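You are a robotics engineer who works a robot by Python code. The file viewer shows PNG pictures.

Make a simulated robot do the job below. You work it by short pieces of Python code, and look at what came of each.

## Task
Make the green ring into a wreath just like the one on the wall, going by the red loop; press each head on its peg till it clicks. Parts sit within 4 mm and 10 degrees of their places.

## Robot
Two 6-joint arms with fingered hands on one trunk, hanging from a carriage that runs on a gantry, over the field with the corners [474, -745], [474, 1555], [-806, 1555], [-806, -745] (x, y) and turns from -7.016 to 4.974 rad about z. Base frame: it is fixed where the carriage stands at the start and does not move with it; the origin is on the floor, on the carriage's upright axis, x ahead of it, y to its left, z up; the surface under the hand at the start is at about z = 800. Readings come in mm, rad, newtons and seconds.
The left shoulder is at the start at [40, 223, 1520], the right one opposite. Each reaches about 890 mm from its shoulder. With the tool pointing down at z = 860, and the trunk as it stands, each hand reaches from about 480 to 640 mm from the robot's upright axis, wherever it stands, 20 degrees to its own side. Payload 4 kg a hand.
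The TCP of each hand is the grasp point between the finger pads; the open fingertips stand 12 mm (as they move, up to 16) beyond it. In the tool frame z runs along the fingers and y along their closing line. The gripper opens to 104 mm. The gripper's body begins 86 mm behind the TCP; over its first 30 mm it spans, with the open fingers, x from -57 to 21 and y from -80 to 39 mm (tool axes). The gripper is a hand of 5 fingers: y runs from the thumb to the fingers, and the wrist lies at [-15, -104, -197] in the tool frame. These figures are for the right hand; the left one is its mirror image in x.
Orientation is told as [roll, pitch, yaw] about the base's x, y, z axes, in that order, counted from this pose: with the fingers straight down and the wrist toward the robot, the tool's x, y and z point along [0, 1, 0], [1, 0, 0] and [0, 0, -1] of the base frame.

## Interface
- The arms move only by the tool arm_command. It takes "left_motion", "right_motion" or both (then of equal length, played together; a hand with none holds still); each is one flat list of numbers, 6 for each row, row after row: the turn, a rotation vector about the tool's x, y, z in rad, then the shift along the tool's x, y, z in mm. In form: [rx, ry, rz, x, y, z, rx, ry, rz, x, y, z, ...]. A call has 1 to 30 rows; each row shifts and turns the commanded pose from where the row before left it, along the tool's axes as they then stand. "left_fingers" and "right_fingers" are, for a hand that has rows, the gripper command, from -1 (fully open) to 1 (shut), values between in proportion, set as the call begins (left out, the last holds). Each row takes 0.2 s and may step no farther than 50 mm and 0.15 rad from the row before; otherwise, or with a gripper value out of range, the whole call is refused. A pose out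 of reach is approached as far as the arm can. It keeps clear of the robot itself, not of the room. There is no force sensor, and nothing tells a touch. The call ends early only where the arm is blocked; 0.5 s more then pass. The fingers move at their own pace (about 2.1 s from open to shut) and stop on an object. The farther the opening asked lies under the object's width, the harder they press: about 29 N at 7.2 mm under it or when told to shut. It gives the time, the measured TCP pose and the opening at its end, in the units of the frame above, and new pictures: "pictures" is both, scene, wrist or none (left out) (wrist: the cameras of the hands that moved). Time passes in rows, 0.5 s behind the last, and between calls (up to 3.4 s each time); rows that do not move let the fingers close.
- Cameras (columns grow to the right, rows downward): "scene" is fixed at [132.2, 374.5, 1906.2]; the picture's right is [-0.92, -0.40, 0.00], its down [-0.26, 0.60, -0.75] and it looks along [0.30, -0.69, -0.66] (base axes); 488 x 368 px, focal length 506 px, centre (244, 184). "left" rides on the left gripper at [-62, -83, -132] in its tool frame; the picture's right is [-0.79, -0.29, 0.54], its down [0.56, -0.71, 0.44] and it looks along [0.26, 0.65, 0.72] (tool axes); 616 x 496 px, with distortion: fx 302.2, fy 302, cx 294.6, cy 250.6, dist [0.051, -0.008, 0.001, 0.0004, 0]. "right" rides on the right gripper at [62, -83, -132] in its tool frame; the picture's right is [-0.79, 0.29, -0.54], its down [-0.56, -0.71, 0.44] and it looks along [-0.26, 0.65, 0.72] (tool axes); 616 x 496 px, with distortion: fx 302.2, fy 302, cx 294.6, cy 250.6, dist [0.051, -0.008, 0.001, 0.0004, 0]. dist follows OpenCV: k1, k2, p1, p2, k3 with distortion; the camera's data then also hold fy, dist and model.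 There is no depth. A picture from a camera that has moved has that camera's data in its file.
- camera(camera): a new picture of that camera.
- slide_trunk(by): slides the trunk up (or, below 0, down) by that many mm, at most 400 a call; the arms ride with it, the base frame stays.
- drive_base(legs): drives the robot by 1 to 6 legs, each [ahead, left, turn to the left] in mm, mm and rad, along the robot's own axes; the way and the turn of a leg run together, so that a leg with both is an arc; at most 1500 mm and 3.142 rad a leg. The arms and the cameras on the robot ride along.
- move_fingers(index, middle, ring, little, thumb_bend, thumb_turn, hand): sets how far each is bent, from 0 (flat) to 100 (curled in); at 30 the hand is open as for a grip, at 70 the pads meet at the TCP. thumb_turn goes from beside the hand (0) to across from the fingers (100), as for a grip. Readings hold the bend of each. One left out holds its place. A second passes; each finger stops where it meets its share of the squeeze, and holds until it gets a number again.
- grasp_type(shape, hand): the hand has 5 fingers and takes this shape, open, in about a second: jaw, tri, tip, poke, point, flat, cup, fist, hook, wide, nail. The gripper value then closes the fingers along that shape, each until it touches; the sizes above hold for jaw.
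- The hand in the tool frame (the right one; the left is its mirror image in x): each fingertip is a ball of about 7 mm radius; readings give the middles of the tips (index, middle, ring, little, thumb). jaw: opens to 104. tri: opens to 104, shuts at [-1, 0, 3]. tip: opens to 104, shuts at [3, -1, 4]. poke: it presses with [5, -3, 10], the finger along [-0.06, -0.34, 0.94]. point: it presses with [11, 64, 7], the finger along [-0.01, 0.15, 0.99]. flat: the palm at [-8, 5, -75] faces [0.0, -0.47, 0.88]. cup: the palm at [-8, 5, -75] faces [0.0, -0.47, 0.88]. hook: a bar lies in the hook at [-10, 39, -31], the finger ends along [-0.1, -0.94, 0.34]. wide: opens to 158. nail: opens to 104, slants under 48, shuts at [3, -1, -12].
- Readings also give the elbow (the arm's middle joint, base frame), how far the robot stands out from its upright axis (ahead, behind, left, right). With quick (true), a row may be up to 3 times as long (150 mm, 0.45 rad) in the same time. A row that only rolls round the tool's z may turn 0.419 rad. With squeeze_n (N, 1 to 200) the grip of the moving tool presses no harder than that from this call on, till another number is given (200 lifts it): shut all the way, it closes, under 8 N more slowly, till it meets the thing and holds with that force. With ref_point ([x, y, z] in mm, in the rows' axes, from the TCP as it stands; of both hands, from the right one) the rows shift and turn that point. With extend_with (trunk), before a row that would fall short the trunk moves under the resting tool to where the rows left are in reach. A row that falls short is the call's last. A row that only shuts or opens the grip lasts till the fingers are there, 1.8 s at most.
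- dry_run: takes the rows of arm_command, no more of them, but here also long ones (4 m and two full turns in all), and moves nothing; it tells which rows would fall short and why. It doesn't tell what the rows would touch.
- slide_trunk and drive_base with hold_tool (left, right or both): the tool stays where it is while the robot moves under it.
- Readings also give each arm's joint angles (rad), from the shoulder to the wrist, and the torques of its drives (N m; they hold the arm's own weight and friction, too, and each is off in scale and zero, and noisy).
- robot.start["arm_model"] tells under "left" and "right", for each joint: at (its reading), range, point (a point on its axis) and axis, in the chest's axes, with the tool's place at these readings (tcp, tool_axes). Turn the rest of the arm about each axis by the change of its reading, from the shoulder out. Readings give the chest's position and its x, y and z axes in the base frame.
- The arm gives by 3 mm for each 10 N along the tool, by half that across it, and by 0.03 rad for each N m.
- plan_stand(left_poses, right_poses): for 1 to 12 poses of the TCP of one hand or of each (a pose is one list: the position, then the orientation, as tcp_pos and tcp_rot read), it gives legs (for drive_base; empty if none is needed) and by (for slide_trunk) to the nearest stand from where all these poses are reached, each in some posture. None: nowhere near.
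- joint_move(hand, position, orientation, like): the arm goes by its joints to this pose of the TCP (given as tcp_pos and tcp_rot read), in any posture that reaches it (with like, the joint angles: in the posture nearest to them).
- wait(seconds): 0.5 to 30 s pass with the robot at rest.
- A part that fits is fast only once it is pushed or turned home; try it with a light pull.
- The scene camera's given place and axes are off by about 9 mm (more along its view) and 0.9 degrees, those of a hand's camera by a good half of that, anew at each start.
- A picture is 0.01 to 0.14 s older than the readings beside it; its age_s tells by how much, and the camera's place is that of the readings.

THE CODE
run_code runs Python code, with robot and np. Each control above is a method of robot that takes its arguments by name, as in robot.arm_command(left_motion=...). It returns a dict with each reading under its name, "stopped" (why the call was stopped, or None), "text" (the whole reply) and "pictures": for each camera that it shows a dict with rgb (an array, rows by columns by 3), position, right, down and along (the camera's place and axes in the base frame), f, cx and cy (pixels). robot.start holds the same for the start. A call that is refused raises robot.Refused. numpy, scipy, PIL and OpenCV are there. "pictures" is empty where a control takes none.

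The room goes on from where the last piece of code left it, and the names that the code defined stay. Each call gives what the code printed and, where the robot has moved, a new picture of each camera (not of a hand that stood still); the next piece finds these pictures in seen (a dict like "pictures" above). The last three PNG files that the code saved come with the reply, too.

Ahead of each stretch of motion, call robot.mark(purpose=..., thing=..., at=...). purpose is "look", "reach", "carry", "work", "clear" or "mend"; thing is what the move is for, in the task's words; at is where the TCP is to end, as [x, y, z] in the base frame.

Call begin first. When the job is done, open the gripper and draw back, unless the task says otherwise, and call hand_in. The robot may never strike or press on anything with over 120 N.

Request:
begin()

```text
The code runs in /workdir/runs/start0.
time: 0.0
left_tcp_pos: [592.4, 425.2, 1054.5]
left_tcp_rot: [0.0, -0.001, 0.0]
left_finger_gap: 103.6
left_shape: jaw
left_bend: [30.0, 30.0, 30.0, 30.0, 30.0, 98.0]
left_fingertips: [[-11.1, 58.0, 3.1], [9.7, 59.5, 4.6], [31.4, 59.7, -0.5], [55.5, 54.4, -18.4], [0.8, -59.2, 2.0]]
left_joint angles: [0.368, 0.36, 0.0, 1.36, 0.389, -1.098, -0.082]
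left_joint torques: [14.42, 5.94, 0.21, 7.94, -0.63, 0.73, 0.03]
left_elbow: [184.1, 344.4, 1232.2]
right_tcp_pos: [362.3, -516.7, 1059.7]
right_tcp_rot: [0.0, -0.001, 0.0]
right_finger_gap: 103.9
right_shape: jaw
right_bend: [30.0, 30.0, 30.0, 30.0, 30.0, 98.0]
right_fingertips: [[11.5, 58.4, 3.6], [-10.4, 58.2, 4.2], [-30.8, 59.1, -0.1], [-55.1, 55.3, -18.1], [0.4, -59.4, 2.0]]
right_joint angles: [-0.789, 1.279, 0.0, 1.869, 0.377, -0.361, 0.922]
right_joint torques: [2.81, 8.29, 0.72, 3.08, -0.65, 0.37, -0.06]
right_elbow: [-8.5, -553.6, 1429.8]
trunk travel left (down, up): [-693.0, 107.0]
robot x, y, heading: [-0.7, -1.7, 0.003]
stands out: [668.0, 94.0, 487.0, 624.0]
chest position: [0.7, -0.1, 1521.4]
chest axes: [[1.0, 0.0, 0.0], [0.0, 1.0, 0.0], [0.0, 0.0, 1.0]]
at 0 s; pictures: scene, right, left
```

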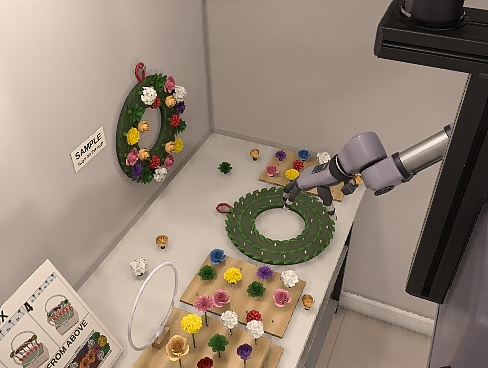

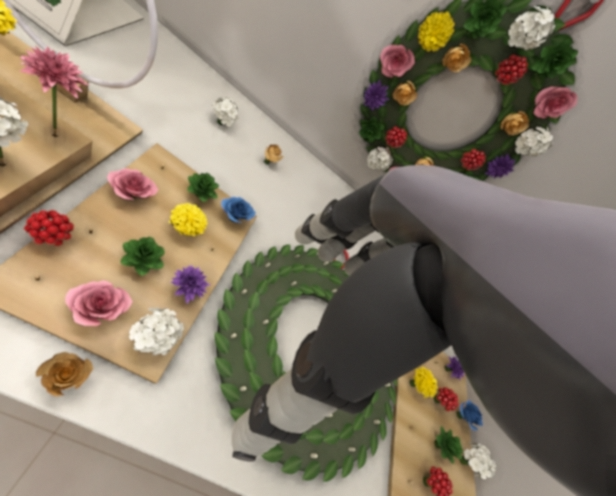

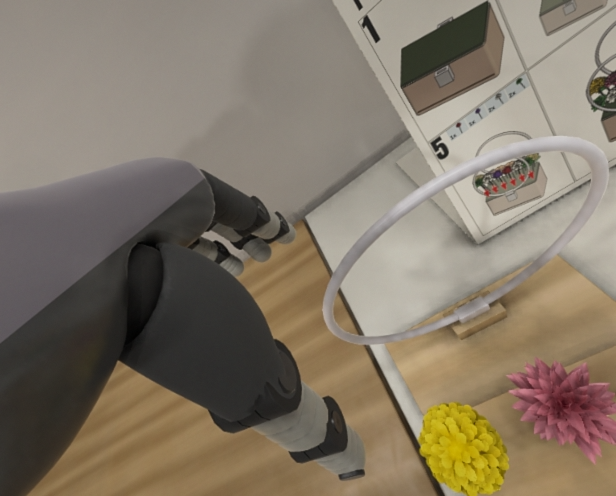

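```python
from PIL import Image
import cv2, json
S=robot.start
print(S.keys())
for k,p in S['pictures'].items():
    print(k,{a:(np.round(b,4).tolist() if a!='rgb' and not isinstance(b,str) else (b if a!='rgb' else b.shape)) for a,b in p.items()})
print(json.dumps(S['arm_model'],default=lambda o: np.round(o,3).tolist()))
def up(rgb,name,box=None,s=3):
    im=Image.fromarray(rgb)
    if box: im=im.crop(box)
    im=im.resize((int(im.width*s),int(im.height*s)),Image.LANCZOS); im.save(name)
up(S['pictures']['scene']['rgb'],'a.png',(90,40,390,368),4)
up(S['pictures']['right']['rgb'],'b.png',None,2.5)
up(S['pictures']['right']['rgb'],'c.png',(340,0,616,200),5)
```

```text
dict_keys(['stopped', 'text', 'time', 'left_tcp_pos', 'left_tcp_rot', 'left_finger_gap', 'left_shape', 'left_bend', 'left_fingertips', 'left_joint angles', 'left_joint torques', 'left_elbow', 'right_tcp_pos', 'right_tcp_rot', 'right_finger_gap', 'right_shape', 'right_bend', 'right_fingertips', 'right_joint angles', 'right_joint torques', 'right_elbow', 'trunk travel left (down, up)', 'robot x, y, heading', 'stands out', 'chest position', 'chest axes', 'pictures', 'arm_model'])
scene {'position': [132.2, 374.5, 1906.2], 'right': [-0.9152, -0.4031, 0.0], 'down': [-0.2648, 0.6011, -0.754], 'along': [0.304, -0.69, -0.6568], 'f': 505.5, 'cx': 244.0, 'cy': 184.0, 'age_s': 0.097, 'rgb': (368, 488, 3)}
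right {'position': [279.6, -454.5, 1190.7], 'right': [0.29, -0.7887, 0.5421], 'down': [-0.7056, -0.5589, -0.4355], 'along': [0.6466, -0.2562, -0.7186], 'f': 302.2, 'cx': 294.6, 'cy': 250.6, 'fy': 302.0, 'dist': [0.051, -0.008, 0.001, 0.0004, 0.0], 'model': 'radial', 'age_s': 0.033, 'rgb': (496, 616, 3)}
left {'position': [510.6, 362.7, 1187.3], 'right': [-0.2894, -0.7891, -0.5418], 'down': [-0.706, 0.5582, -0.4357], 'along': [0.6463, 0.2565, -0.7187], 'f': 302.2, 'cx': 294.6, 'cy': 250.6, 'fy': 302.0, 'dist': [0.051, -0.008, 0.001, 0.0004, 0.0], 'model': 'radial', 'age_s': 0.045, 'rgb': (496, 616, 3)}
{"left": {"at": [0.36896, 0.35971, 0.0, 1.35961, 0.38973, -1.09729, -0.08238], "range": [[-1.15192, 2.96706], [-0.40143, 2.56563], [0.0, 0.0], [0.03491, 2.51327], [-2.86234, 2.86234], [-2.00713, 2.00713], [-3.00197, 3.00197]], "point": [[40.0, 152.4, 0.0], [40.0, 223.0, 0.0], [74.9, 259.3, -90.1], [184.4, 344.1, -289.5], [285.6, 361.8, -300.9], [487.9, 439.7, -268.3], [521.0, 439.7, -312.2]], "axis": [[0.0, -1.0, 0.0], [0.9327, 0.0, 0.3607], [0.0, 0.0, 0.0], [0.127, -0.936, -0.3283], [-0.9827, -0.0738, -0.1696], [0.0663, -0.9966, 0.0494], [-0.6019, -0.0004, 0.7986]], "slides": [false, false, false, false, false, false, false], "tcp": [592.3, 424.8, -465.6], "tool_axes": [[-0.0006, 1.0, 0.0001], [1.0, 0.0006, 0.0001], [0.0001, 0.0001, -1.0]]}, "right": {"at": [-0.78871, 1.27915, 0.0, 1.86907, 0.37734, -0.36111, 0.92153], "range": [[-1.15192, 2.96706], [-0.40143, 2.56563], [0.0, 0.0], [0.03491, 2.51327], [-2.86234, 2.86234], [-2.00713, 2.00713], [-3.00197, 3.00197]], "point": [[40.0, -152.3, 0.0], [40.0, -223.0, 0.0], [18.9, -321.9, -20.9], [-8.9, -552.6, -91.2], [64.0, -552.5, -164.5], [257.9, -531.2, -264.4], [291.0, -531.2, -308.4]], "axis": [[0.0, -1.0, 0.0], [-0.7048, 0.0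, 0.7094], [0.0, 0.0, 0.0], [0.6795, -0.2876, 0.675], [0.7336, 0.2815, -0.6185], [0.6362, -0.6046, 0.4794], [0.6018, 0.0001, -0.7986]], "slides": [false, false, false, false, false, false, false], "tcp": [362.3, -516.2, -461.7], "tool_axes": [[-0.0001, 1.0, 0.0], [1.0, 0.0001, 0.0], [0.0, 0.0, -1.0]]}}
at 0 s; pictures: a.png, b.png, c.png
```

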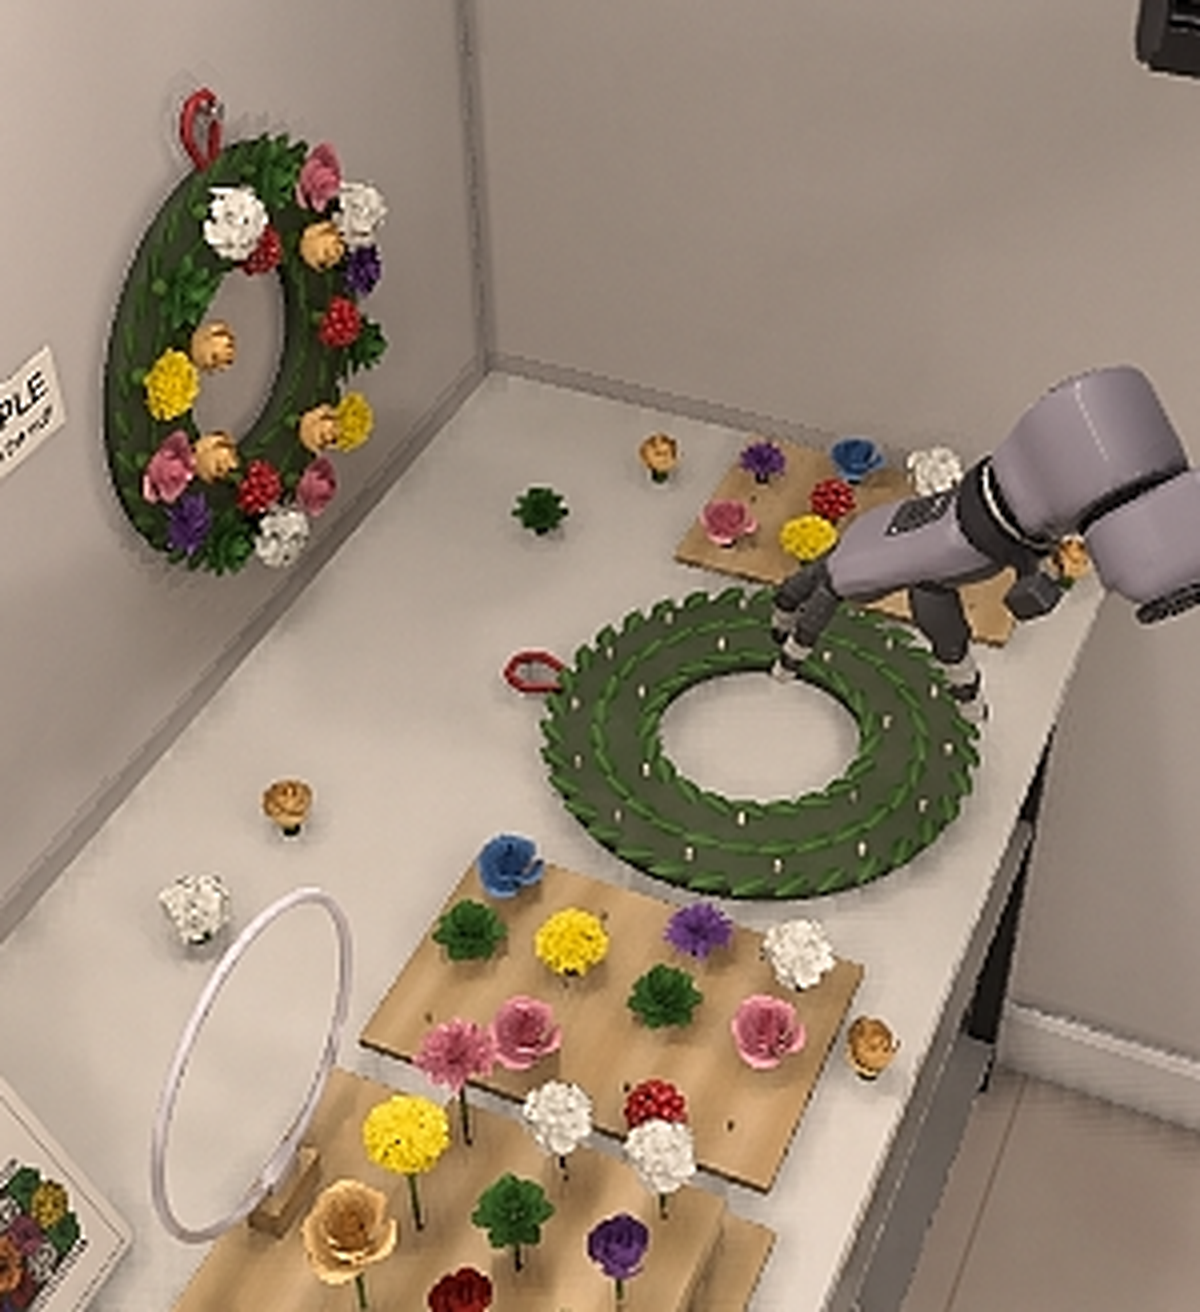

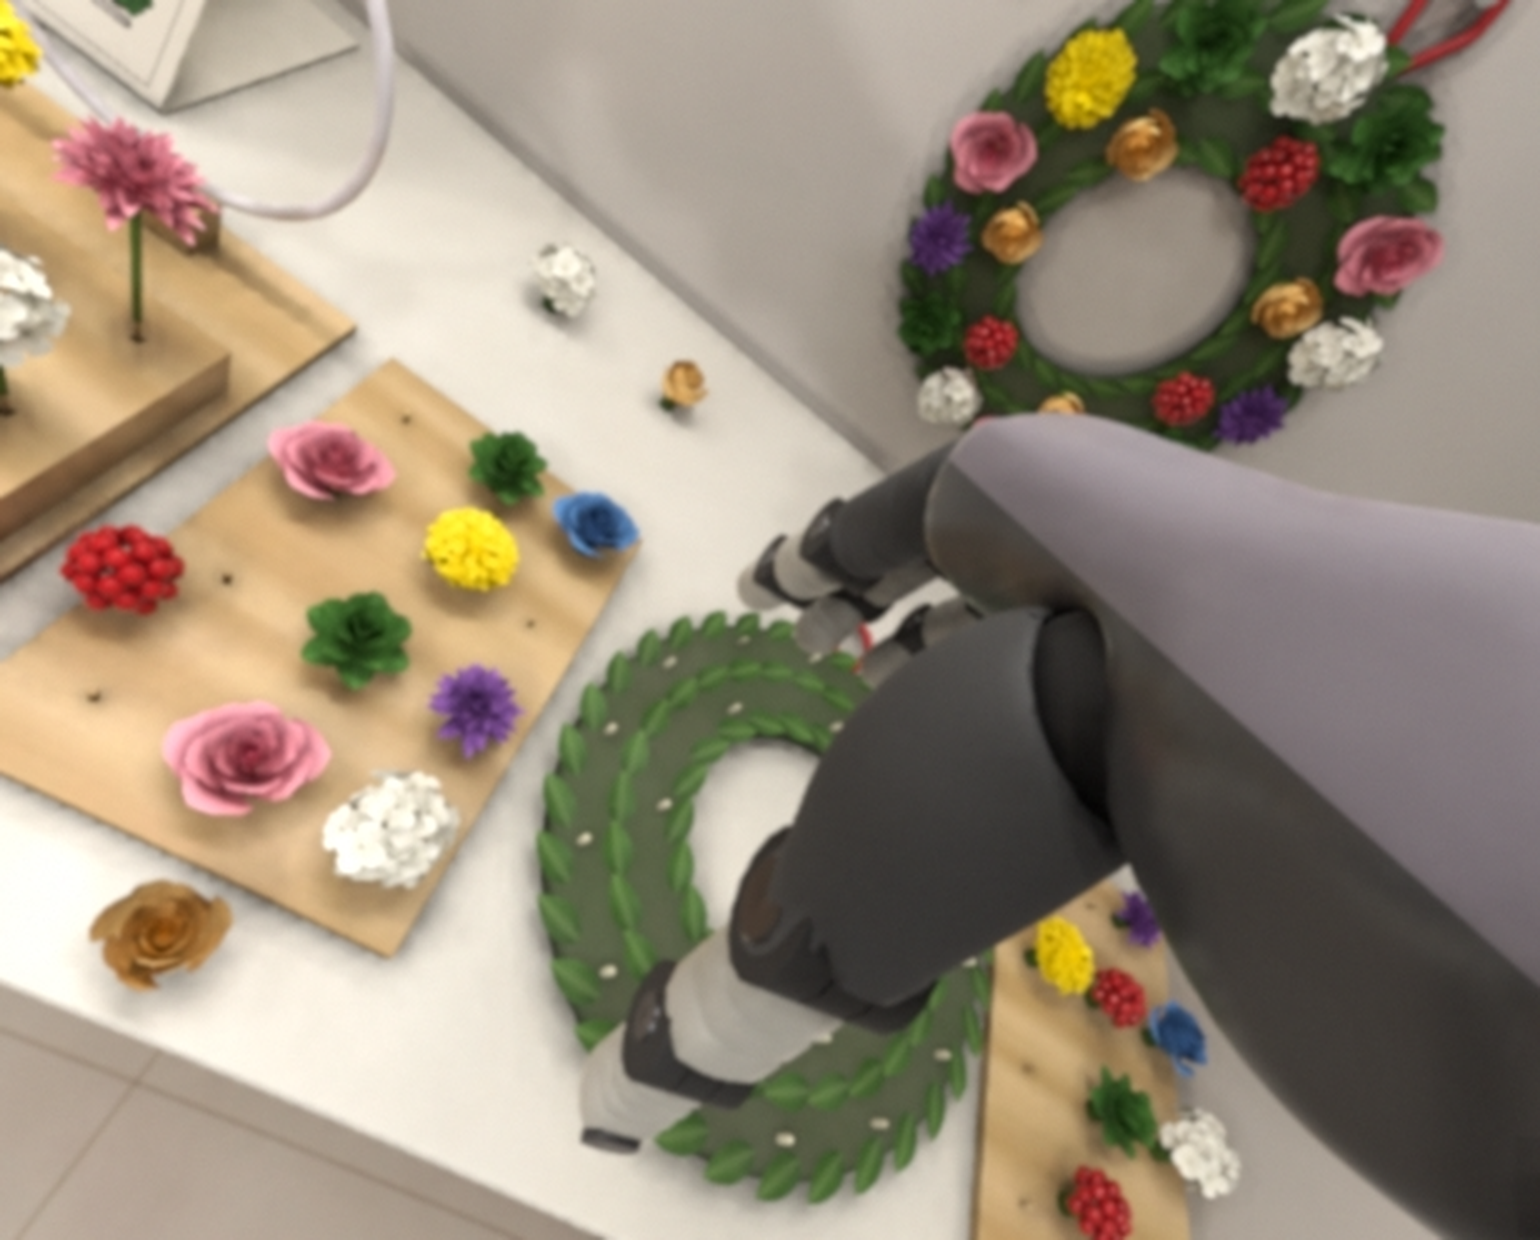

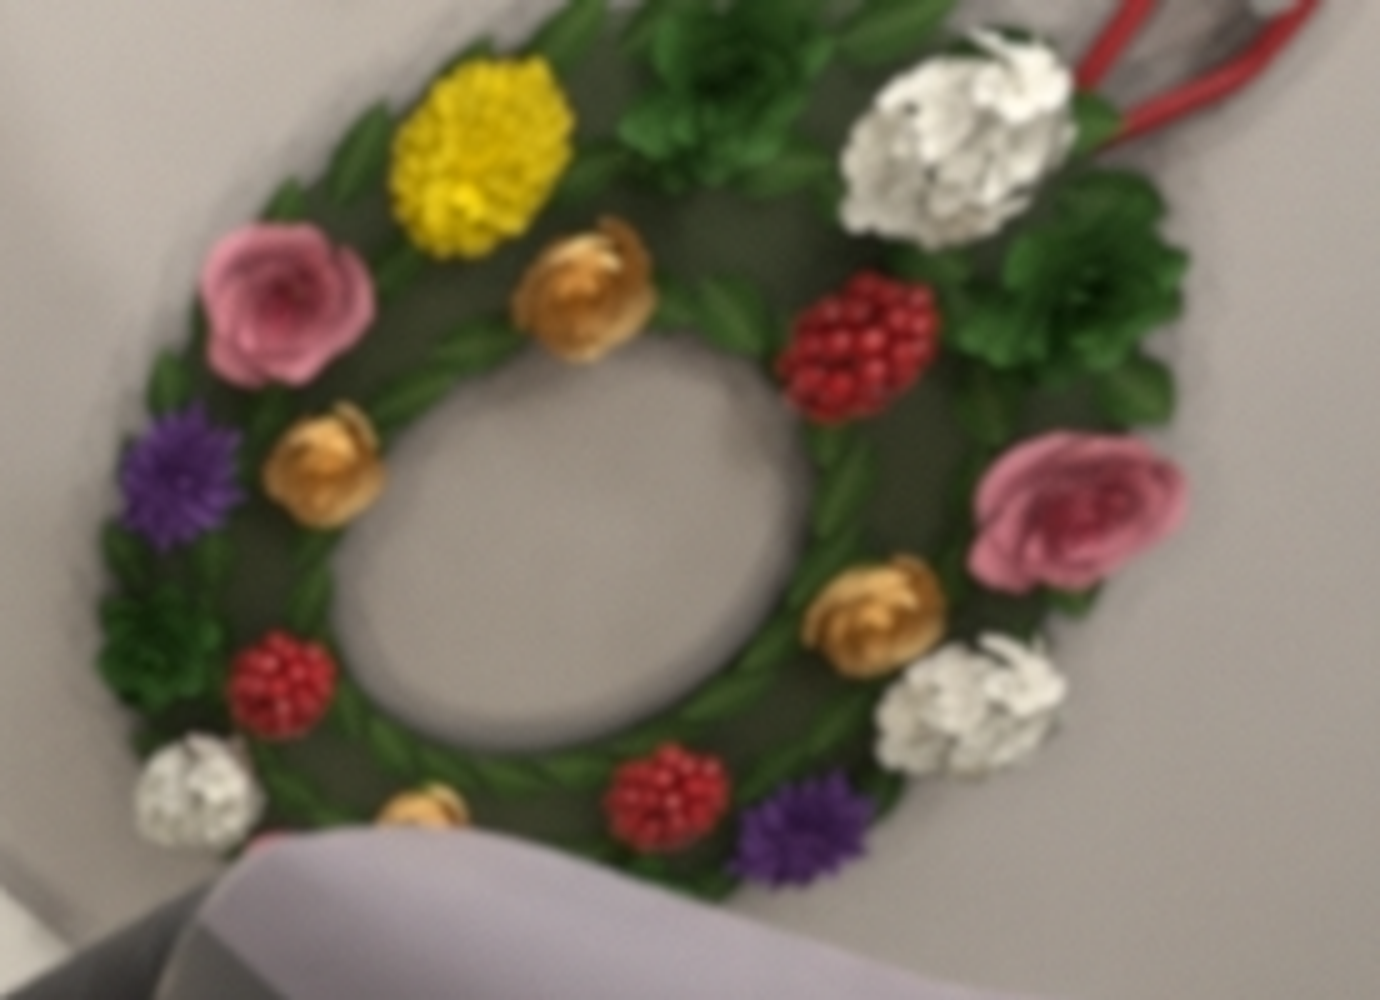

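```python
from scipy.spatial.transform import Rotation as Rot
np.set_printoptions(precision=1,suppress=True,linewidth=160)
def camR(p):
    R=np.array([p['right'],p['down'],p['along']],float).T
    U,_,Vt=np.linalg.svd(R); return U@Vt
def Kd(p):
    return np.array([[p['f'],0,p['cx']],[0,p.get('fy',p['f']),p['cy']],[0,0,1.]]),np.array(p.get('dist',[0,0,0,0,0]),float)
def ray(p,uv):
    K,d=Kd(p); n=cv2.undistortPoints(np.array(uv,float).reshape(-1,1,2),K,d).reshape(-1,2)
    r=np.c_[n,np.ones(len(n))]@camR(p).T
    return r/np.linalg.norm(r,axis=1)[:,None]
def onz(p,uv,z):
    r=ray(p,uv); c=np.array(p['position'],float)
    return c+r*((z-c[2])/r[:,2])[:,None]
def proj(p,X):
    K,d=Kd(p); X=np.array(X,float).reshape(-1,3)
    Xc=(X-np.array(p['position']))@camR(p)
    return cv2.projectPoints(Xc,np.zeros(3),np.zeros(3),K,d)[0].reshape(-1,2)
def tri(obs):
    A=np.zeros((3,3));b=np.zeros(3)
    for p,uv in obs:
        r=ray(p,uv)[0];M=np.eye(3)-np.outer(r,r);A+=M;b+=M@np.array(p['position'])
    X=np.linalg.solve(A,b)
    return X,[np.round(proj(p,X)[0]-uv,1) for p,uv in obs]
sc0=S['pictures']['scene'];r0=S['pictures']['right']
A=lambda x,y:np.array([x/4+90-.5,y/4+40-.5]); B=lambda x,y:np.array([x/2.5-.5,y/2.5-.5])
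pairs={'pinkA':((525,1030),(333,460)),'pinkB':((768,1030),(247,755)),'green1':((470,930),(508,466)),'green2':((665,995),(357,638)),'yellow':((572,940),(471,548)),'blue':((510,865),(596,522)),'purple':((699,929),(475,709)),'white':((799,953),(391,828)),'red':((655,1103),(123,568)),'orA':((871,1044),(162,933)),'orB':((288,800),(684,383)),'whL':((195,908),(566,279)),
'cornerA':((862,967),(390,957)),'cornerB':((361,1042),(393,358)),'yel2':((809,537),(1064,955)),'red2':((832,498),(1119,997)),'pur2':((762,459),(1139,918)),'blue2':((856,457),(1178,1036)),'wh2':((934,468),(1200,1152)),
'peg1':((862,848),(608,971)),'peg2':((778,865),(585,838)),'peg3':((689,852),(611,728)),'peg4':((741,818),(665,804)),'peg5':((646,769),(736,708)),
'S_yel':((172,385),(1091,78)),'S_wh':((236,222),(1330,70)),'S_pink':((168,468),(992,151)),'S_pur':((188,524),(939,238)),'S_wh2':((282,537),(948,396)),'S_pink2':((320,177),(1388,255)),'S_pur2':((363,270),(1252,415))}
for k,(a,b) in pairs.items():
    X,e=tri([(sc0,A(*a)),(r0,B(*b))]);print(k,X,e)
up(sc0['rgb'],'a.png',(200,135,380,275),8)
up(sc0['rgb'],'b.png',(110,55,200,190),9)
up(r0['rgb'],'c.png',(0,80,300,420),4)
```

```text
pinkA [ 522.7 -338.4  825.1] [array([-3.5, -4.6]), array([-10.6,   6.5])]
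pinkB [ 379.5 -402.9  816.1] [array([-4.4, -2.9]), array([-10.8,  10.7])]
green1 [ 592.9 -402.3  821.9] [array([-2.5, -4.7]), array([-8.7,  4.8])]
green2 [ 450.8 -403.7  817. ] [array([-3.5, -3.4]), array([-9.1,  7.3])]
yellow [ 523.7 -416.8  827.4] [array([-3. , -4.4]), array([-9.2,  5.9])]
blue [ 590.5 -461.8  828.9] [array([-2.2, -4.9]), array([-8.9,  4.6])]
purple [ 452.1 -468.1  813.5] [array([-3.3, -3.5]), array([-8.3,  7.1])]
white [ 380.7 -468.4  819.1] [array([-3.8, -2.6]), array([-8.4,  9.7])]
red [ 422.4 -318.1  822.5] [array([-3.8, -3.1]), array([-11.1,   8.1])]
orA [ 314.2 -423.   806.6] [array([-4.3, -1.7]), array([-9.9, 13. ])]
orB [ 765.9 -458.   824.2] [array([-1.1, -5. ]), array([-7.3,  2.7])]
whL [ 777.1 -347.4  820.4] [array([-1.7, -5.6]), array([-8.2,  3.4])]
cornerA [ 344.6 -503.9  777.9] [array([-3.8, -1.8]), array([-6.6, 10.3])]
cornerB [ 629.7 -307.5  797.1] [array([-3.3, -5.7]), array([-10.3,   5.4])]
yel2 [ 486.4 -811.5  889.4] [array([ 1.1, -2.4]), array([-6.4, -2.2])]
red2 [ 483.1 -856.4  893.2] [array([ 1.1, -1.5]), array([-4.4, -2.5])]
pur2 [ 562.8 -913.1  868.8] [array([ 1.2, -1.7]), array([-4.4, -2.1])]
blue2 [ 480.3 -902.9  899.3] [array([ 0.7, -0.7]), array([-2.2, -1.8])]
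wh2 [ 411.8 -875.4  926. ] [array([-0.2,  0.1]), array([0.6, 0.7])]
peg1 [ 377.8 -599.4  791.6] [array([-3.6, -2.6]), array([-6.3,  9.4])]
peg2 [ 425.6 -552.5  803.8] [array([-3.4, -3.5]), array([-7.9,  8. ])]
peg3 [ 485.5 -534.7  811.3] [array([-2.7, -4. ]), array([-8.1,  6. ])]
peg4 [ 464.3 -583.1  808.3] [array([-2.7, -4. ]), array([-8.1,  6.3])]
peg5 [ 542.8 -596.9  816.5] [array([-1.7, -4.6]), array([-8.3,  4. ])]
S_yel [ 867.8 -546.5 1105.3] [array([ 1.3, -4.5]), array([-9.6,  2. ])]
S_wh [ 861.5 -639.  1181.5] [array([ 1.9, -3.6]), array([-10.2,   1.3])]
S_pink [ 872.8 -531.3 1043.9] [array([ 1. , -4.8]), array([-8.8,  1.9])]
S_pur [ 875.  -543.8  984.1] [array([ 0.7, -4.9]), array([-8.2,  1.7])]
S_wh2 [ 858.2 -632.   910.6] [array([ 0.7, -4.7]), array([-7.6,  1.1])]
S_pink2 [ 864.  -753.7 1154.2] [array([ 1.8, -2.8]), array([-8.4, -0.1])]
S_pur2 [ 863.  -798.8 1049.1] [array([ 1.7, -3.1]), array([-7.2, -0.6])]
at 0 s; pictures: a.png, b.png, c.png
```

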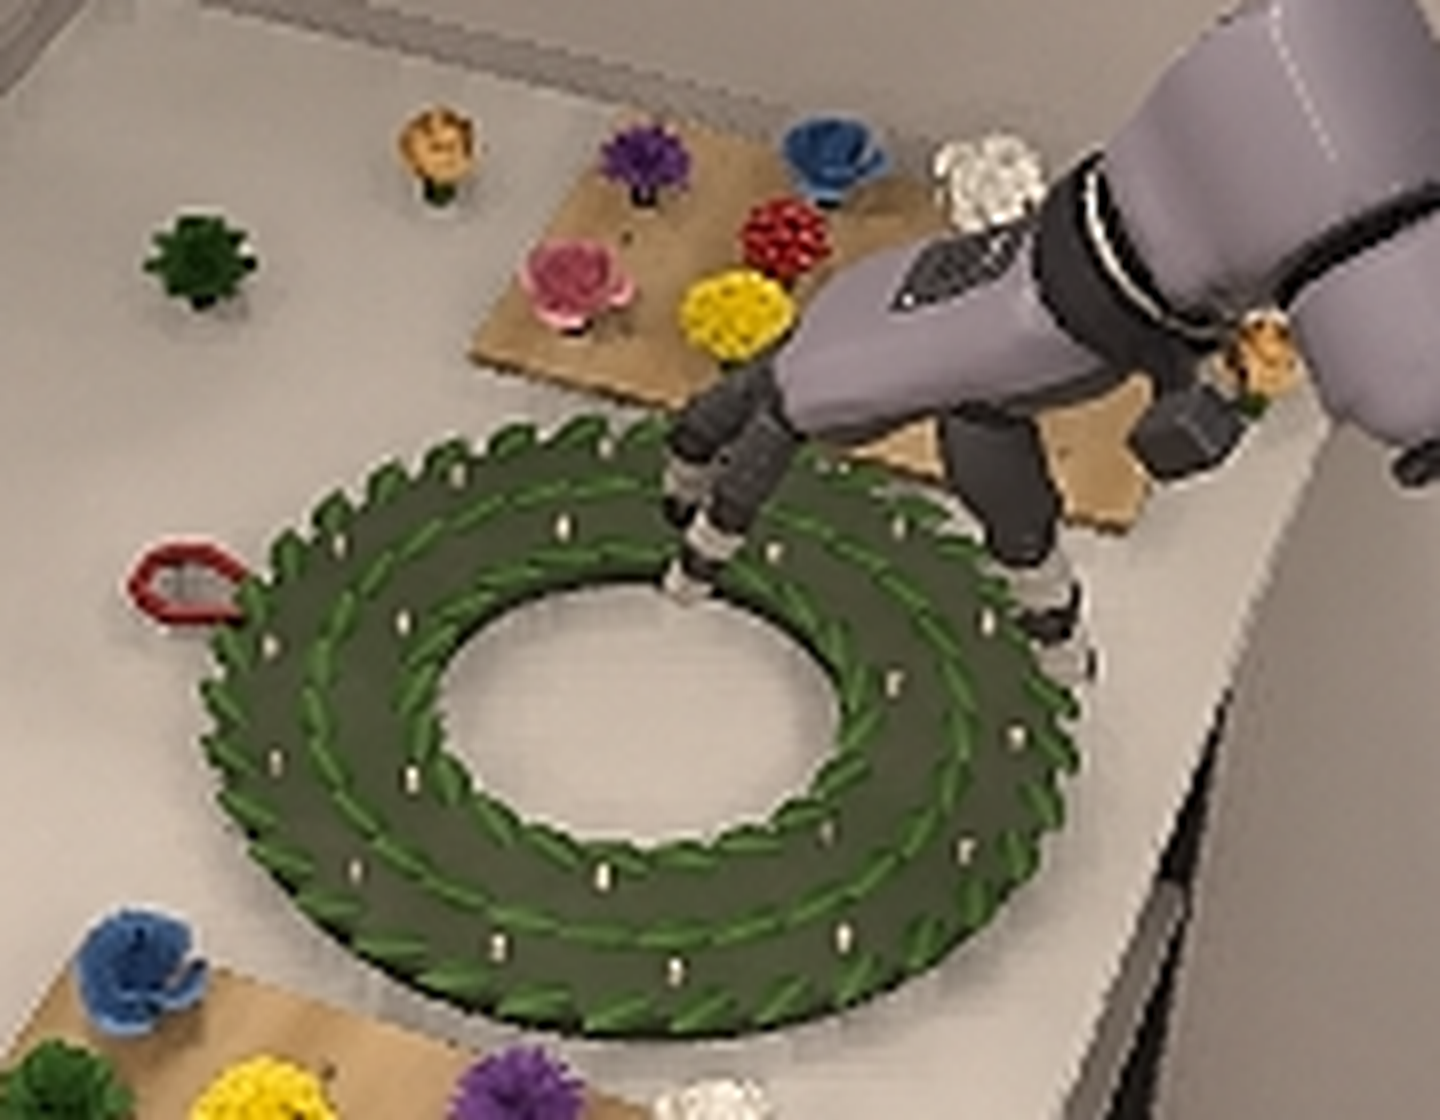

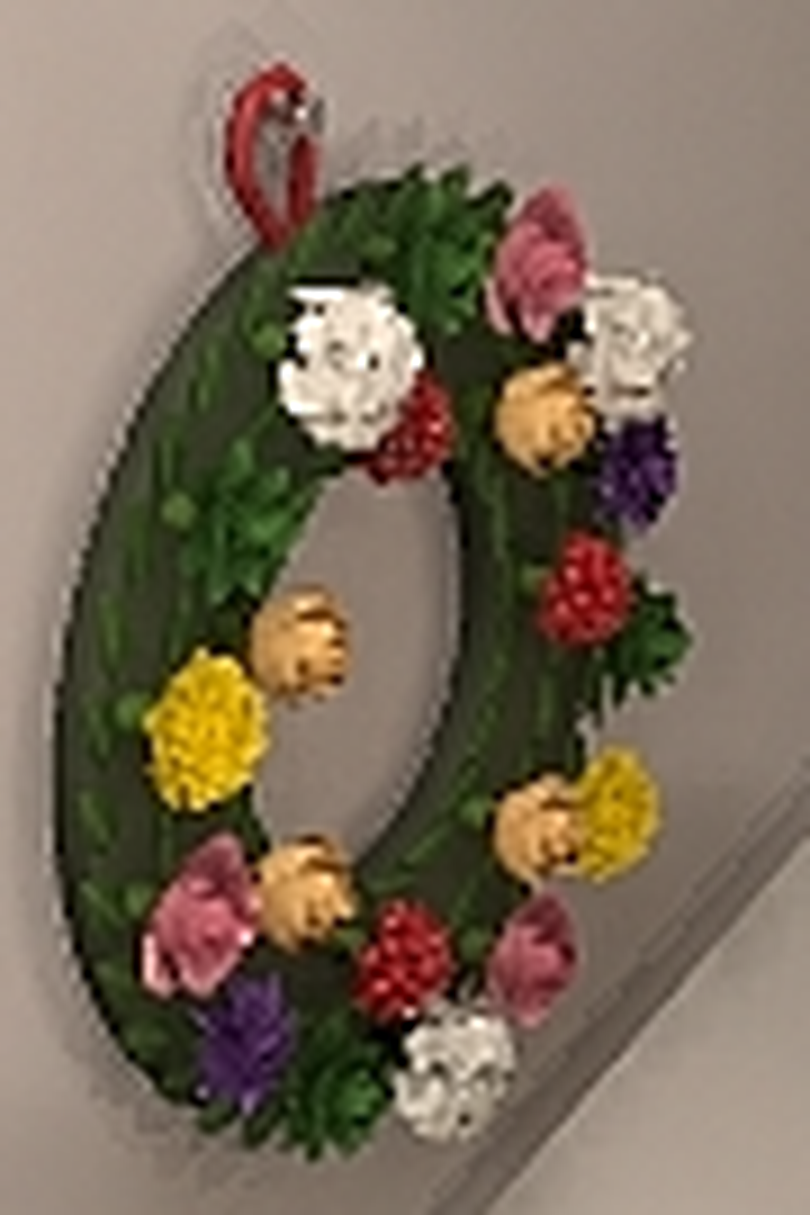

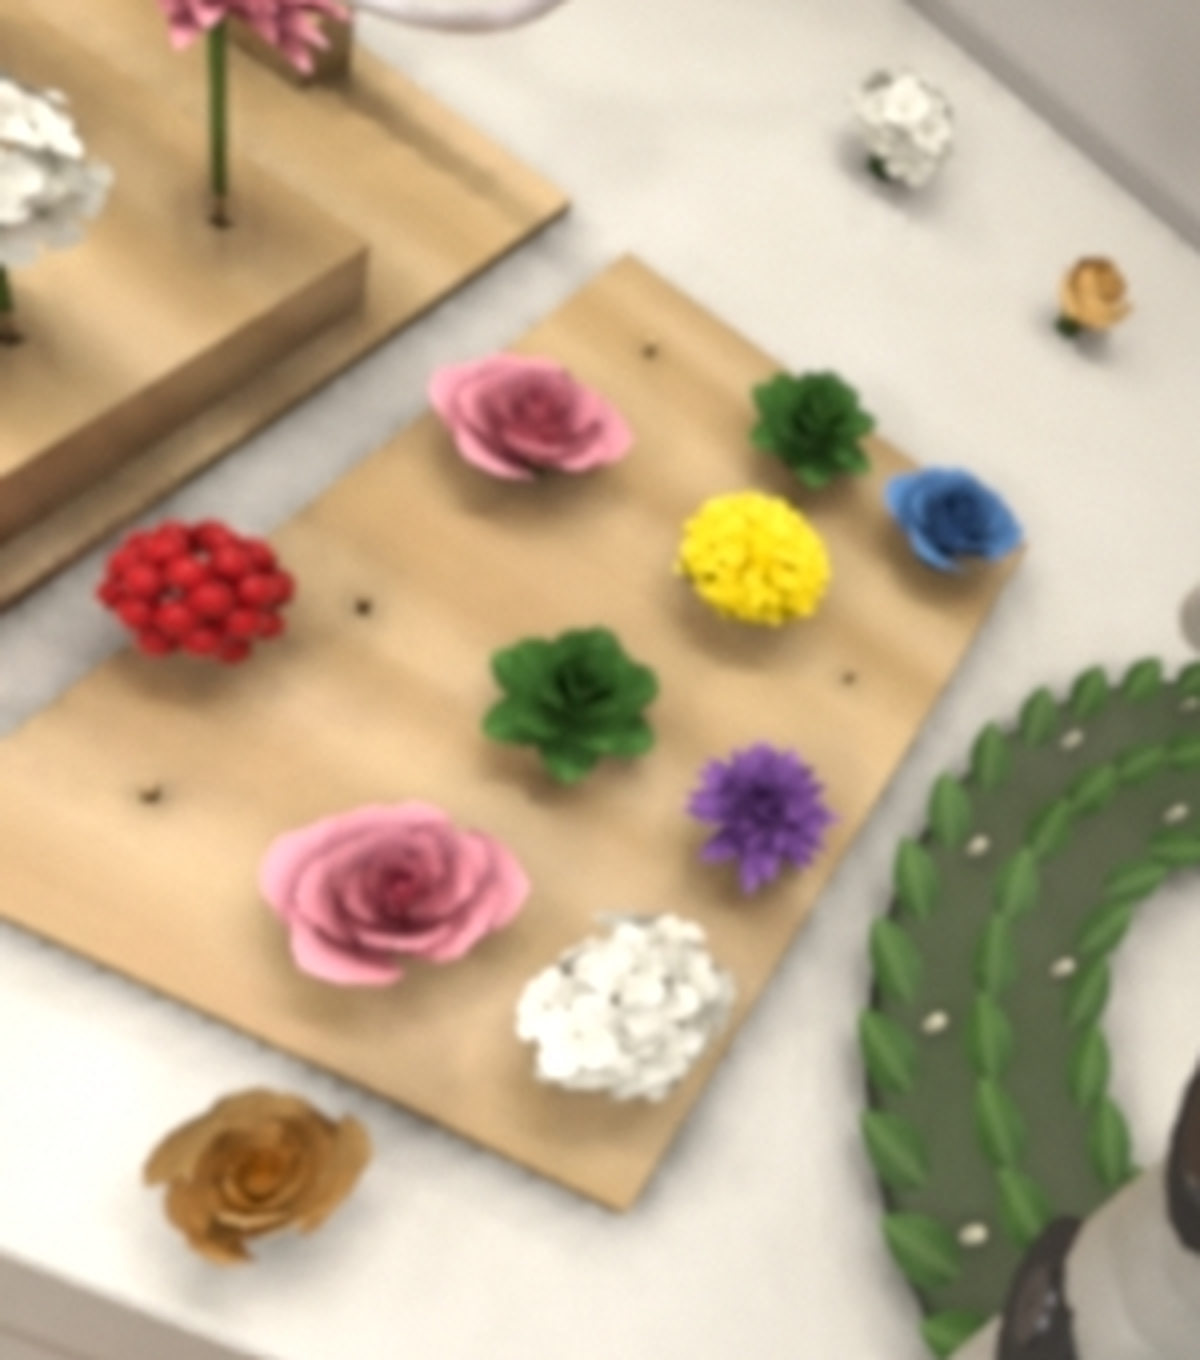

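```python
from scipy.optimize import least_squares
from scipy import ndimage as ndi
def refine(rgb,uv,r=3,dark=False):
    g=rgb.astype(float)[...,0]
    if dark: g=255-g
    u,v=uv
    for _ in range(3):
        x0,y0=int(round(u)),int(round(v))
        w=g[y0-r:y0+r+1,x0-r:x0+r+1]; w=np.clip(w-(np.median(w)+0.25*(w.max()-np.median(w))),0,None)
        yy,xx=np.mgrid[y0-r:y0+r+1,x0-r:x0+r+1]; u,v=(w*xx).sum()/w.sum(),(w*yy).sum()/w.sum()
    return np.array([u,v])
A8=lambda x,y:np.array([x/8+200-.5,y/8+135-.5])
so=[(268,645),(339,545),(458,474),(605,447),None,(899,529),(988,622),(1017,738),(965,851),(844,937),(675,971),(499,946),(356,870),(276,762)]
si=[(403,622),(563,527),(774,551),(894,684),(826,833),(603,877),(413,778)]
for nm,l in(('o',so),('i',si)):
    for i,q in enumerate(l):
        if q is None: continue
        uv=refine(sc0['rgb'],A8(*q),2); X=onz(sc0,uv,817)[0]; print(nm,i,uv,X)
print('loop',onz(sc0,[A8(130,582),A8(245,600)],808))
for n,q in {'corner':(490,368),'wallx':(0,940),'wally':(1100,560),'edge1':(1105,600),'edge2':(820,1310),'b2a':(677,558),'b2b':(1006,645),'b2c':(755,430)}.items(): print(n,onz(sc0,A(*q),800))
```

```text
o 0 [233.3 215.3] [ 607.6 -623.   817. ]
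o 1 [242.  202.6] [ 606.1 -685.7  817. ]
o 2 [256.8 193.9] [ 579.3 -742.   817. ]
o 3 [276.2 188.7] [ 531.3 -790.6  817. ]
o 5 [312.  200.4] [ 407.6 -784.2  817. ]
o 6 [323.  212.2] [ 360.  -746.6  817. ]
o 7 [326.7 226.4] [ 331.9 -692.8  817. ]
o 8 [320.2 240.7] [ 332.5 -629.3  817. ]
o 9 [305.  251.8] [ 359.3 -571.3  817. ]
o 10 [284.  255.7] [ 408.8 -533.3  817. ]
o 11 [261.9 252.8] [ 470.  -518.4  817. ]
o 12 [244.  243.4] [ 531.  -530.7  817. ]
o 13 [234.  229.7] [ 580.1 -568.6  817. ]
i 0 [250.  212.3] [ 565.7 -655.5  817. ]
i 1 [270.  200.3] [ 529.3 -730.8  817. ]
i 2 [296.2 203.4] [ 448.7 -750.9  817. ]
i 3 [311.2 219.8] [ 383.1 -700.4  817. ]
i 4 [303.  238.4] [ 381.2 -617.7  817. ]
i 5 [275.  244.1] [ 448.  -564.2  817. ]
i 6 [251.  231.8] [ 530.5 -581.   817. ]
loop [[ 676.8 -641.7  808. ]
 [ 631.2 -650.6  808. ]]
corner [[  876.8 -1015.5   800. ]]
wallx [[ 881.4 -267.   800. ]]
wally [[ 282.2 -972.2  800. ]]
edge1 [[ 266.4 -923.9  800. ]]
edge2 [[ 271.  -235.5  800. ]]
b2a [[ 609.  -831.1  800. ]]
b2b [[ 326.2 -838.2  800. ]]
b2c [[  612.7 -1025.3   800. ]]
at 0 s; pictures: none, as the robot has not moved
```

```python
R0=np.array([[0,1,0],[1,0,0],[0,0,-1.]]).T
def toolR(rpy): return Rot.from_euler('xyz',rpy).as_matrix()@R0
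def adj(p,e,local=True):
    q=dict(p); R=camR(p); R2=R@Rot.from_rotvec(e[3:6]).as_matrix()
    q['position']=np.array(p['position'])+R@e[:3]; q['right'],q['down'],q['along']=R2.T
    return q
def pegs(g):
    cx,cy,z,ro,ri,a0=g
    ao=a0+np.radians(360/28)-np.arange(14)*2*np.pi/14; ai=a0-np.arange(7)*2*np.pi/7
    return np.r_[np.c_[cx+ro*np.cos(ao),cy+ro*np.sin(ao),np.full(14,z)],np.c_[cx+ri*np.cos(ai),cy+ri*np.sin(ai),np.full(7,z)]]
scP={}
for i,q in enumerate(so+si):
    if q is not None and i!=3: scP[i]=refine(sc0['rgb'],A8(*q),2)
rP={9:(608,971),10:(585,838),11:(611,728),12:(670,662),13:(744,638),19:(665,804),20:(736,708),14:(837,727),7:(785,1140),6:(881,1124),5:(943,1055)}
rP={}
cand=[(608,971),(585,838),(611,728),(670,662),(744,638),(665,804),(736,708),(837,727),(785,1140),(881,1124),(943,1055)]
g0=np.array([470,-658,817,141,95,np.radians(1.5)])
pp=proj(r0,pegs(g0))
for c in cand:
    uv=refine(r0['rgb'],B(*c),3); d=np.linalg.norm(pp-uv,axis=1); i=d.argmin(); print(c,i,pp[i]-uv); rP[i]=uv
names=[k for k in pairs if not k.startswith('peg')]
X0=np.array([tri([(sc0,A(*pairs[k][0])),(r0,B(*pairs[k][1]))])[0] for k in names])
def res(x):
    s=adj(sc0,x[:6]);r=adj(r0,x[6:12]);g=x[12:18];X=x[18:].reshape(-1,3);P=pegs(g)
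    o=[x[:3]/7,x[3:6]/0.011,x[6:9]/4,x[9:12]/0.007,[(g[2]-817)/5]]
    o.append((proj(s,P[list(scP)])-np.array(list(scP.values()))).ravel()/0.4)
    o.append((proj(r,P[list(rP)])-np.array(list(rP.values()))).ravel()/0.6)
    o.append((proj(s,X)-np.array([A(*pairs[k][0]) for k in names])).ravel()/0.8)
    o.append((proj(r,X)-np.array([B(*pairs[k][1]) for k in names])).ravel()/1.5)
    return np.concatenate(o)
f=least_squares(res,np.r_[np.zeros(12),g0,X0.ravel()],x_scale='jac');x=f.x
print(f.cost,len(f.fun));print(x[:3],np.degrees(x[3:6]),x[6:9],np.degrees(x[9:12]),x[12:17],np.degrees(x[17]))
for k,X in zip(names,x[18:].reshape(-1,3)):print(k,X)
sA=adj(sc0,x[:6]);rA=adj(r0,x[6:12])
C9=lambda x,y:np.array([x/9+110-.5,y/9+55-.5]);C5=lambda x,y:np.array([x/5+340-.5,y/5-.5])
print('loop base',tri([(sA,C9(282,245)),(rA,C5(1085,125))]))
print('red top',tri([(sA,C9(410,425)),(rA,C5(860,345))]))
```

```text
(608, 971) 18 [16.7  9.7]
(585, 838) 19 [11.3 -3.7]
(611, 728) 12 [  2.1 -20.1]
(670, 662) 13 [10.2 -4.2]
(744, 638) 0 [11.9 10.4]
(665, 804) 19 [-20.8  10. ]
(736, 708) 20 [-19.   7.]
(837, 727) 1 [ 2.5 -5.8]
(785, 1140) 6 [21.9  4.7]
(881, 1124) 6 [-15.6  11.2]
(943, 1055) 5 [-13.8   8. ]
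3633.5763695870473 173
[  6.6 -28.9   2.7] [-1.3 -1.2  3.2] [-8.  -1.7  0.4] [ 2.8 -1.   2.2] [ 494.7 -633.8  812.8  137.9   94.6] 0.6180279302732514
pinkA [ 545.9 -313.3  837.7]
pinkB [ 403.6 -377.   820. ]
green1 [ 615.3 -377.2  833.8]
green2 [ 474.2 -378.1  823.2]
yellow [ 546.8 -392.2  835.1]
blue [ 613.2 -437.7  836.5]
purple [ 475.7 -442.9  815.6]
white [ 404.2 -442.9  819.5]
red [ 445.4 -292.2  833. ]
orA [ 338.2 -395.9  808.6]
orB [ 785.2 -432.6  842.1]
whL [ 795.9 -321.7  845.3]
cornerA [ 368.9 -475.3  777.7]
cornerB [ 652.2 -281.   816.6]
yel2 [ 516.  -818.2  853.2]
red2 [ 511.1 -863.4  856.1]
pur2 [ 587.6 -907.2  842.6]
blue2 [ 505.5 -905.8  864.1]
wh2 [ 436.3 -884.4  884.4]
S_yel [ 875.6 -534.8 1124.5]
S_wh [ 865.5 -631.8 1196.1]
S_pink [ 883.  -516.4 1063.6]
S_pur [ 887.3 -525.9 1002.9]
S_wh2 [ 873.6 -611.1  923.5]
S_pink2 [ 868.9 -745.7 1162.3]
S_pur2 [ 872.5 -786.1 1054.4]
loop base (array([ 906.1, -665.6, 1211.6]), [array([ 1.5, -2.9]), array([-8.3,  1.1])])
red top (array([ 871.2, -660. , 1152.9]), [array([ 0.8, -1.8]), array([-4.6,  0.5])])
at 0 s; pictures: none, as the robot has not moved
```

```python
rP={i:refine(r0['rgb'],B(*c),3) for i,c in {9:(608,971),10:(585,838),11:(611,728),12:(670,662),13:(744,638),19:(665,804),20:(736,708),14:(837,727),7:(785,1140),6:(881,1124),5:(943,1055)}.items()}
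print(proj(r0,pegs(g0))[list(rP)]-np.array(list(rP.values())))
rP={i:refine(r0['rgb'],B(*c),3) for i,c in {9:(608,971),10:(585,838),11:(611,728),12:(670,662),13:(744,638),19:(665,804),20:(736,708),14:(837,727),7:(785,1140),6:(881,1124),5:(943,1055)}.items()}
best=None
for alt in [{9:9,10:10,11:11,12:12,13:13,19:19,20:20,14:14,7:7,6:6,5:5},{9:9,10:10,11:11,12:12,13:13,19:19,20:20,7:6,6:5,5:4},{9:9,10:10,11:11,12:12,13:13,19:19,20:20},{9:9,10:10,11:11,12:12,13:13}]:
    rP_=dict(rP); rP={alt[k]:v for k,v in rP_.items() if k in alt}
    f=least_squares(res,np.r_[np.zeros(12),g0,X0.ravel()],x_scale='jac');x=f.x
    print(f.cost,len(f.fun));print(x[:3],np.degrees(x[3:6]),x[6:9],np.degrees(x[9:12]),x[12:17],np.degrees(x[17]))
    rA=adj(r0,x[6:12]); print({k:np.round(onz(rA,v,x[14])[0,:2]) for k,v in rP_.items()})
    rP=rP_
print(pegs(x[12:18]))
```

```text
[[-24.8  15.6]
 [-25.1  12.7]
 [-23.9   9.4]
 [-21.3   6.3]
 [-19.4   4.6]
 [-20.8  10. ]
 [-19.    7. ]
 [-16.4   4.7]
 [-18.8  14.6]
 [-15.6  11.2]
 [-13.8   8. ]]
10.269716211271778 177
[-2.5  0.9  0.2] [ 1.1 -0.3  0.6] [ 0.2  0.8 -0.3] [-0.2  0.2 -0.5] [ 494.7 -687.2  817.4  143.8   98.6] -0.0405257919735542
{9: array([ 382., -598.]), 10: array([ 433., -558.]), 11: array([ 495., -543.]), 12: array([ 557., -558.]), 13: array([ 608., -598.]), 19: array([ 473., -591.]), 20: array([ 557., -610.]), 14: array([ 593., -687.]), 7: array([ 354., -719.]), 6: array([ 382., -777.]), 5: array([ 432., -816.])}
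2034.6336248136568 175
[-45.8  34.4   9.4] [3.2 1.9 1.4] [  9.2  10.8 -10.3] [ 0.6  2.4 -5. ] [ 490.3 -720.3  821.4  145.9  101.8] -4.492809530791584
{9: array([ 389., -638.]), 10: array([ 439., -592.]), 11: array([ 503., -574.]), 12: array([ 569., -587.]), 13: array([ 628., -628.]), 19: array([ 484., -626.]), 20: array([ 574., -644.]), 14: array([ 622., -727.]), 7: array([ 368., -773.]), 6: array([ 403., -838.]), 5: array([ 461., -882.])}
9.305660620725106 169
[-1.8  0.3  0.3] [ 1.  -0.4  0.6] [ 0.1  0.5 -0.3] [-0.3  0.  -0.4] [ 494.4 -685.7  817.1  143.7   98.6] 0.018974295603211254
{9: array([ 382., -596.]), 10: array([ 432., -556.]), 11: array([ 495., -542.]), 12: array([ 556., -556.]), 13: array([ 607., -597.]), 19: array([ 472., -590.]), 20: array([ 556., -609.]), 14: array([ 592., -685.]), 7: array([ 354., -717.]), 6: array([ 381., -774.]), 5: array([ 431., -814.])}
9.209435554943964 165
[-1.7  0.3  0.2] [ 1.  -0.4  0.6] [ 0.   0.5 -0.3] [-0.3  0.  -0.4] [ 494.4 -685.7  817.2  143.7   98.6] 0.0327359653617085
{9: array([ 382., -596.]), 10: array([ 432., -556.]), 11: array([ 495., -542.]), 12: array([ 556., -556.]), 13: array([ 607., -597.]), 19: array([ 472., -590.]), 20: array([ 556., -609.]), 14: array([ 591., -685.]), 7: array([ 354., -717.]), 6: array([ 381., -774.]), 5: array([ 431., -814.])}
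[[ 634.5 -653.6  817.2]
 [ 634.5 -717.6  817.2]
 [ 606.8 -775.2  817.2]
 [ 556.8 -815.1  817.2]
 [ 494.5 -829.3  817.2]
 [ 432.2 -815.2  817.2]
 [ 382.1 -775.3  817.2]
 [ 354.4 -717.7  817.2]
 [ 354.3 -653.8  817.2]
 [ 382.  -596.1  817.2]
 [ 432.  -556.2  817.2]
 [ 494.3 -542.   817.2]
 [ 556.7 -556.2  817.2]
 [ 606.7 -596.   817.2]
 [ 593.1 -685.6  817.2]
 [ 556.  -762.7  817.2]
 [ 472.5 -781.8  817.2]
 [ 405.6 -728.5  817.2]
 [ 405.5 -642.9  817.2]
 [ 472.4 -589.5  817.2]
 [ 555.9 -608.5  817.2]]
at 0 s; pictures: none, as the robot has not moved
```

```python
f=least_squares(res,np.r_[np.zeros(12),g0,X0.ravel()],x_scale='jac');x=f.x
for k,X in zip(names,x[18:].reshape(-1,3)):print(k,X)
sA=adj(sc0,x[:6]);rA=adj(r0,x[6:12]); G=x[12:18].copy(); E_sc=x[:6].copy(); E_r=x[6:12].copy()
print('loop base',tri([(sA,C9(282,245)),(rA,C5(1085,125))]))
samp={'red':((410,425),(860,345)),'white':((350,365),(960,140)),'green':((445,250),(1085,290)),'pink':((540,265),(1080,510)),'white2':((632,340),(968,708)),'purple':((638,472),(803,832)),'or1':((545,417),(875,617)),'red2':((587,590),(667,798)),'red3':((403,958),(283,685)),'white3':((455,1073),(197,793)),'green3':((335,1100),(157,650)),'purple2':((245,1042),(180,480)),'pink3':((203,918),(285,300)),'yel':((207,732),(482,157)),'green4':((250,520),(722,75)),'or3':((305,893),(325,468)),'or4':((300,643),(585,292))}
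SX={k:tri([(sA,C9(*a)),(rA,C5(*b))])[0] for k,(a,b) in samp.items()}
for k,a in {'green2':(650,640),'yel2':(612,815),'pink2':(533,958),'or2':(540,828)}.items():
    r=ray(sA,C9(*a))[0];c=sA['position'];SX[k]=c+r*(np.mean([v[0] for v in SX.values()])-c[0])/r[0]
out=[k for k in SX if not k.startswith(('red','or'))]; cen=np.mean([SX[k] for k in out],0); print(cen)
for k,v in sorted(SX.items(),key=lambda kv:np.degrees(np.arctan2(-(kv[1][1]-cen[1]),kv[1][2]-cen[2])+0.1)%360):
    print(k,v,'cw deg %.0f r %.0f'%(np.degrees(np.arctan2(-(v[1]-cen[1]),v[2]-cen[2]))%360,np.hypot(*(v-cen)[1:])))
print('loop',onz(sA,[A8(130,582),A8(245,600)],808))
for n,q in {'corner':(490,368),'wallx':(0,940),'wally':(1100,560),'edge1':(1105,600),'edge2':(820,1310),'b2a':(677,558),'b2b':(1006,645),'b2c':(755,430)}.items(): print(n,onz(sA,A(*q),800))
for n,q in {'greenL':(200,258),'orC':(437,148),'pink3':(577,277),'orD':(1260,352),'purple':(645,158),'yel':(737,313),'red':(786,238),'blue':(833,155),'white':(988,183)}.items(): print(n,onz(sA,A8(*q),835))
for n,q in {'green':(1122,1112),'red':(1098,1203)}.items(): print(n,onz(rA,B(*q),835))
for n,q in {'greenL':(203,305),'orC':(437,200),'orD':(1250,412)}.items(): print(n,'foot',onz(sA,A8(*q),800))
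```

```text
pinkA [ 530.8 -346.7  832.4]
pinkB [ 386.  -409.4  831.8]
green1 [ 603.4 -411.   827. ]
green2 [ 457.3 -410.8  828.6]
yellow [ 532.4 -424.9  834.7]
blue [ 602.4 -471.5  832.5]
purple [ 458.7 -474.5  825.6]
white [ 386.1 -472.6  837.6]
red [ 428.5 -326.3  833.8]
orA [ 321.2 -427.9  827.8]
orB [ 783.2 -469.3  825.3]
whL [ 791.7 -356.5  823. ]
cornerA [ 349.9 -504.9  803.8]
cornerB [ 639.9 -316.2  801.8]
yel2 [ 532.5 -905.1  829.6]
red2 [ 535.5 -974.5  820.8]
pur2 [  613.5 -1008.9   817. ]
blue2 [  534.4 -1035.4   823.8]
wh2 [  465.6 -1048.2   823.1]
S_yel [ 891.3 -558.7 1110.2]
S_wh [ 886.9 -654.4 1188.7]
S_pink [ 896.3 -543.7 1047.2]
S_pur [ 899.2 -557.5  985.7]
S_wh2 [ 886.1 -651.4  908.2]
S_pink2 [ 893.9 -776.9 1159.9]
S_pur2 [ 897.4 -828.7 1049.2]
loop base (array([ 928.8, -687.9, 1207.3]), [array([ 0.5, -0.9]), array([-2.5,  0.3])])
[ 892.5 -686.9 1048.2]
red [ 891.1 -685.9 1147.8] cw deg 359 r 100
green [ 893.  -719.1 1191.8] cw deg 13 r 147
pink [ 893.3 -776.7 1160.2] cw deg 39 r 144
or1 [ 892.6 -767.2 1106.9] cw deg 54 r 99
white2 [ 886.2 -815.2 1110.9] cw deg 64 r 143
purple [ 897.5 -829.5 1048.7] cw deg 90 r 143
red2 [ 895.1 -783.5 1026.1] cw deg 103 r 99
green2 [ 892.8 -818.2  985.2] cw deg 116 r 146
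yel2 [ 892.8 -779.7  932.2] cw deg 141 r 149
or2 [ 892.8 -732.6  957.6] cw deg 153 r 102
pink2 [ 892.8 -717.5  909.9] cw deg 168 r 142
white3 [ 886.4 -652.1  908. ] cw deg 194 r 145
red3 [ 895.8 -645.   959.8] cw deg 205 r 98
green3 [ 897.4 -597.8  934.3] cw deg 218 r 145
purple2 [ 899.6 -559.2  985.1] cw deg 244 r 143
or3 [ 892.3 -593.7 1023.5] cw deg 255 r 97
pink3 [ 893.8 -543.2 1048.4] cw deg 270 r 144
yel [ 891.4 -558.9 1110. ] cw deg 296 r 142
or4 [ 893.1 -613.4 1107.8] cw deg 309 r 95
green4 [ 891.4 -595.5 1162.4] cw deg 321 r 146
white [ 887.2 -654.5 1188.6] cw deg 347 r 144
loop [[ 707.4 -675.3  808. ]
 [ 660.5 -683.7  808. ]]
corner [[  916.4 -1067.7   800. ]]
wallx [[ 916.3 -293.1  800. ]]
wally [[  303.9 -1007.6   800. ]]
edge1 [[ 287.8 -957.3  800. ]]
edge2 [[ 292.9 -253.1  800. ]]
b2a [[ 638.4 -869.5  800. ]]
b2b [[ 348.8 -870.4  800. ]]
b2c [[  642.9 -1071.    800. ]]
greenL [[ 756.  -845.7  835. ]]
orC [[ 692.9 -958.1  835. ]]
pink3 [[ 602.1 -896.2  835. ]]
orD [[ 322.6 -959.3  835. ]]
purple [[ 605.2 -986.9  835. ]]
yel [[ 531.2 -899.5  835. ]]
red [[ 529.  -956.3  835. ]]
blue [[  529.4 -1021.1   835. ]]
white [[  460.4 -1027.8   835. ]]
green [[ 453.7 -952.   835. ]]
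red [[ 398.  -926.9  835. ]]
greenL foot [[ 760.9 -856.   800. ]]
orC foot [[ 695.9 -965.5  800. ]]
orD foot [[ 322.9 -962.2  800. ]]
at 0 s; pictures: none, as the robot has not moved
```

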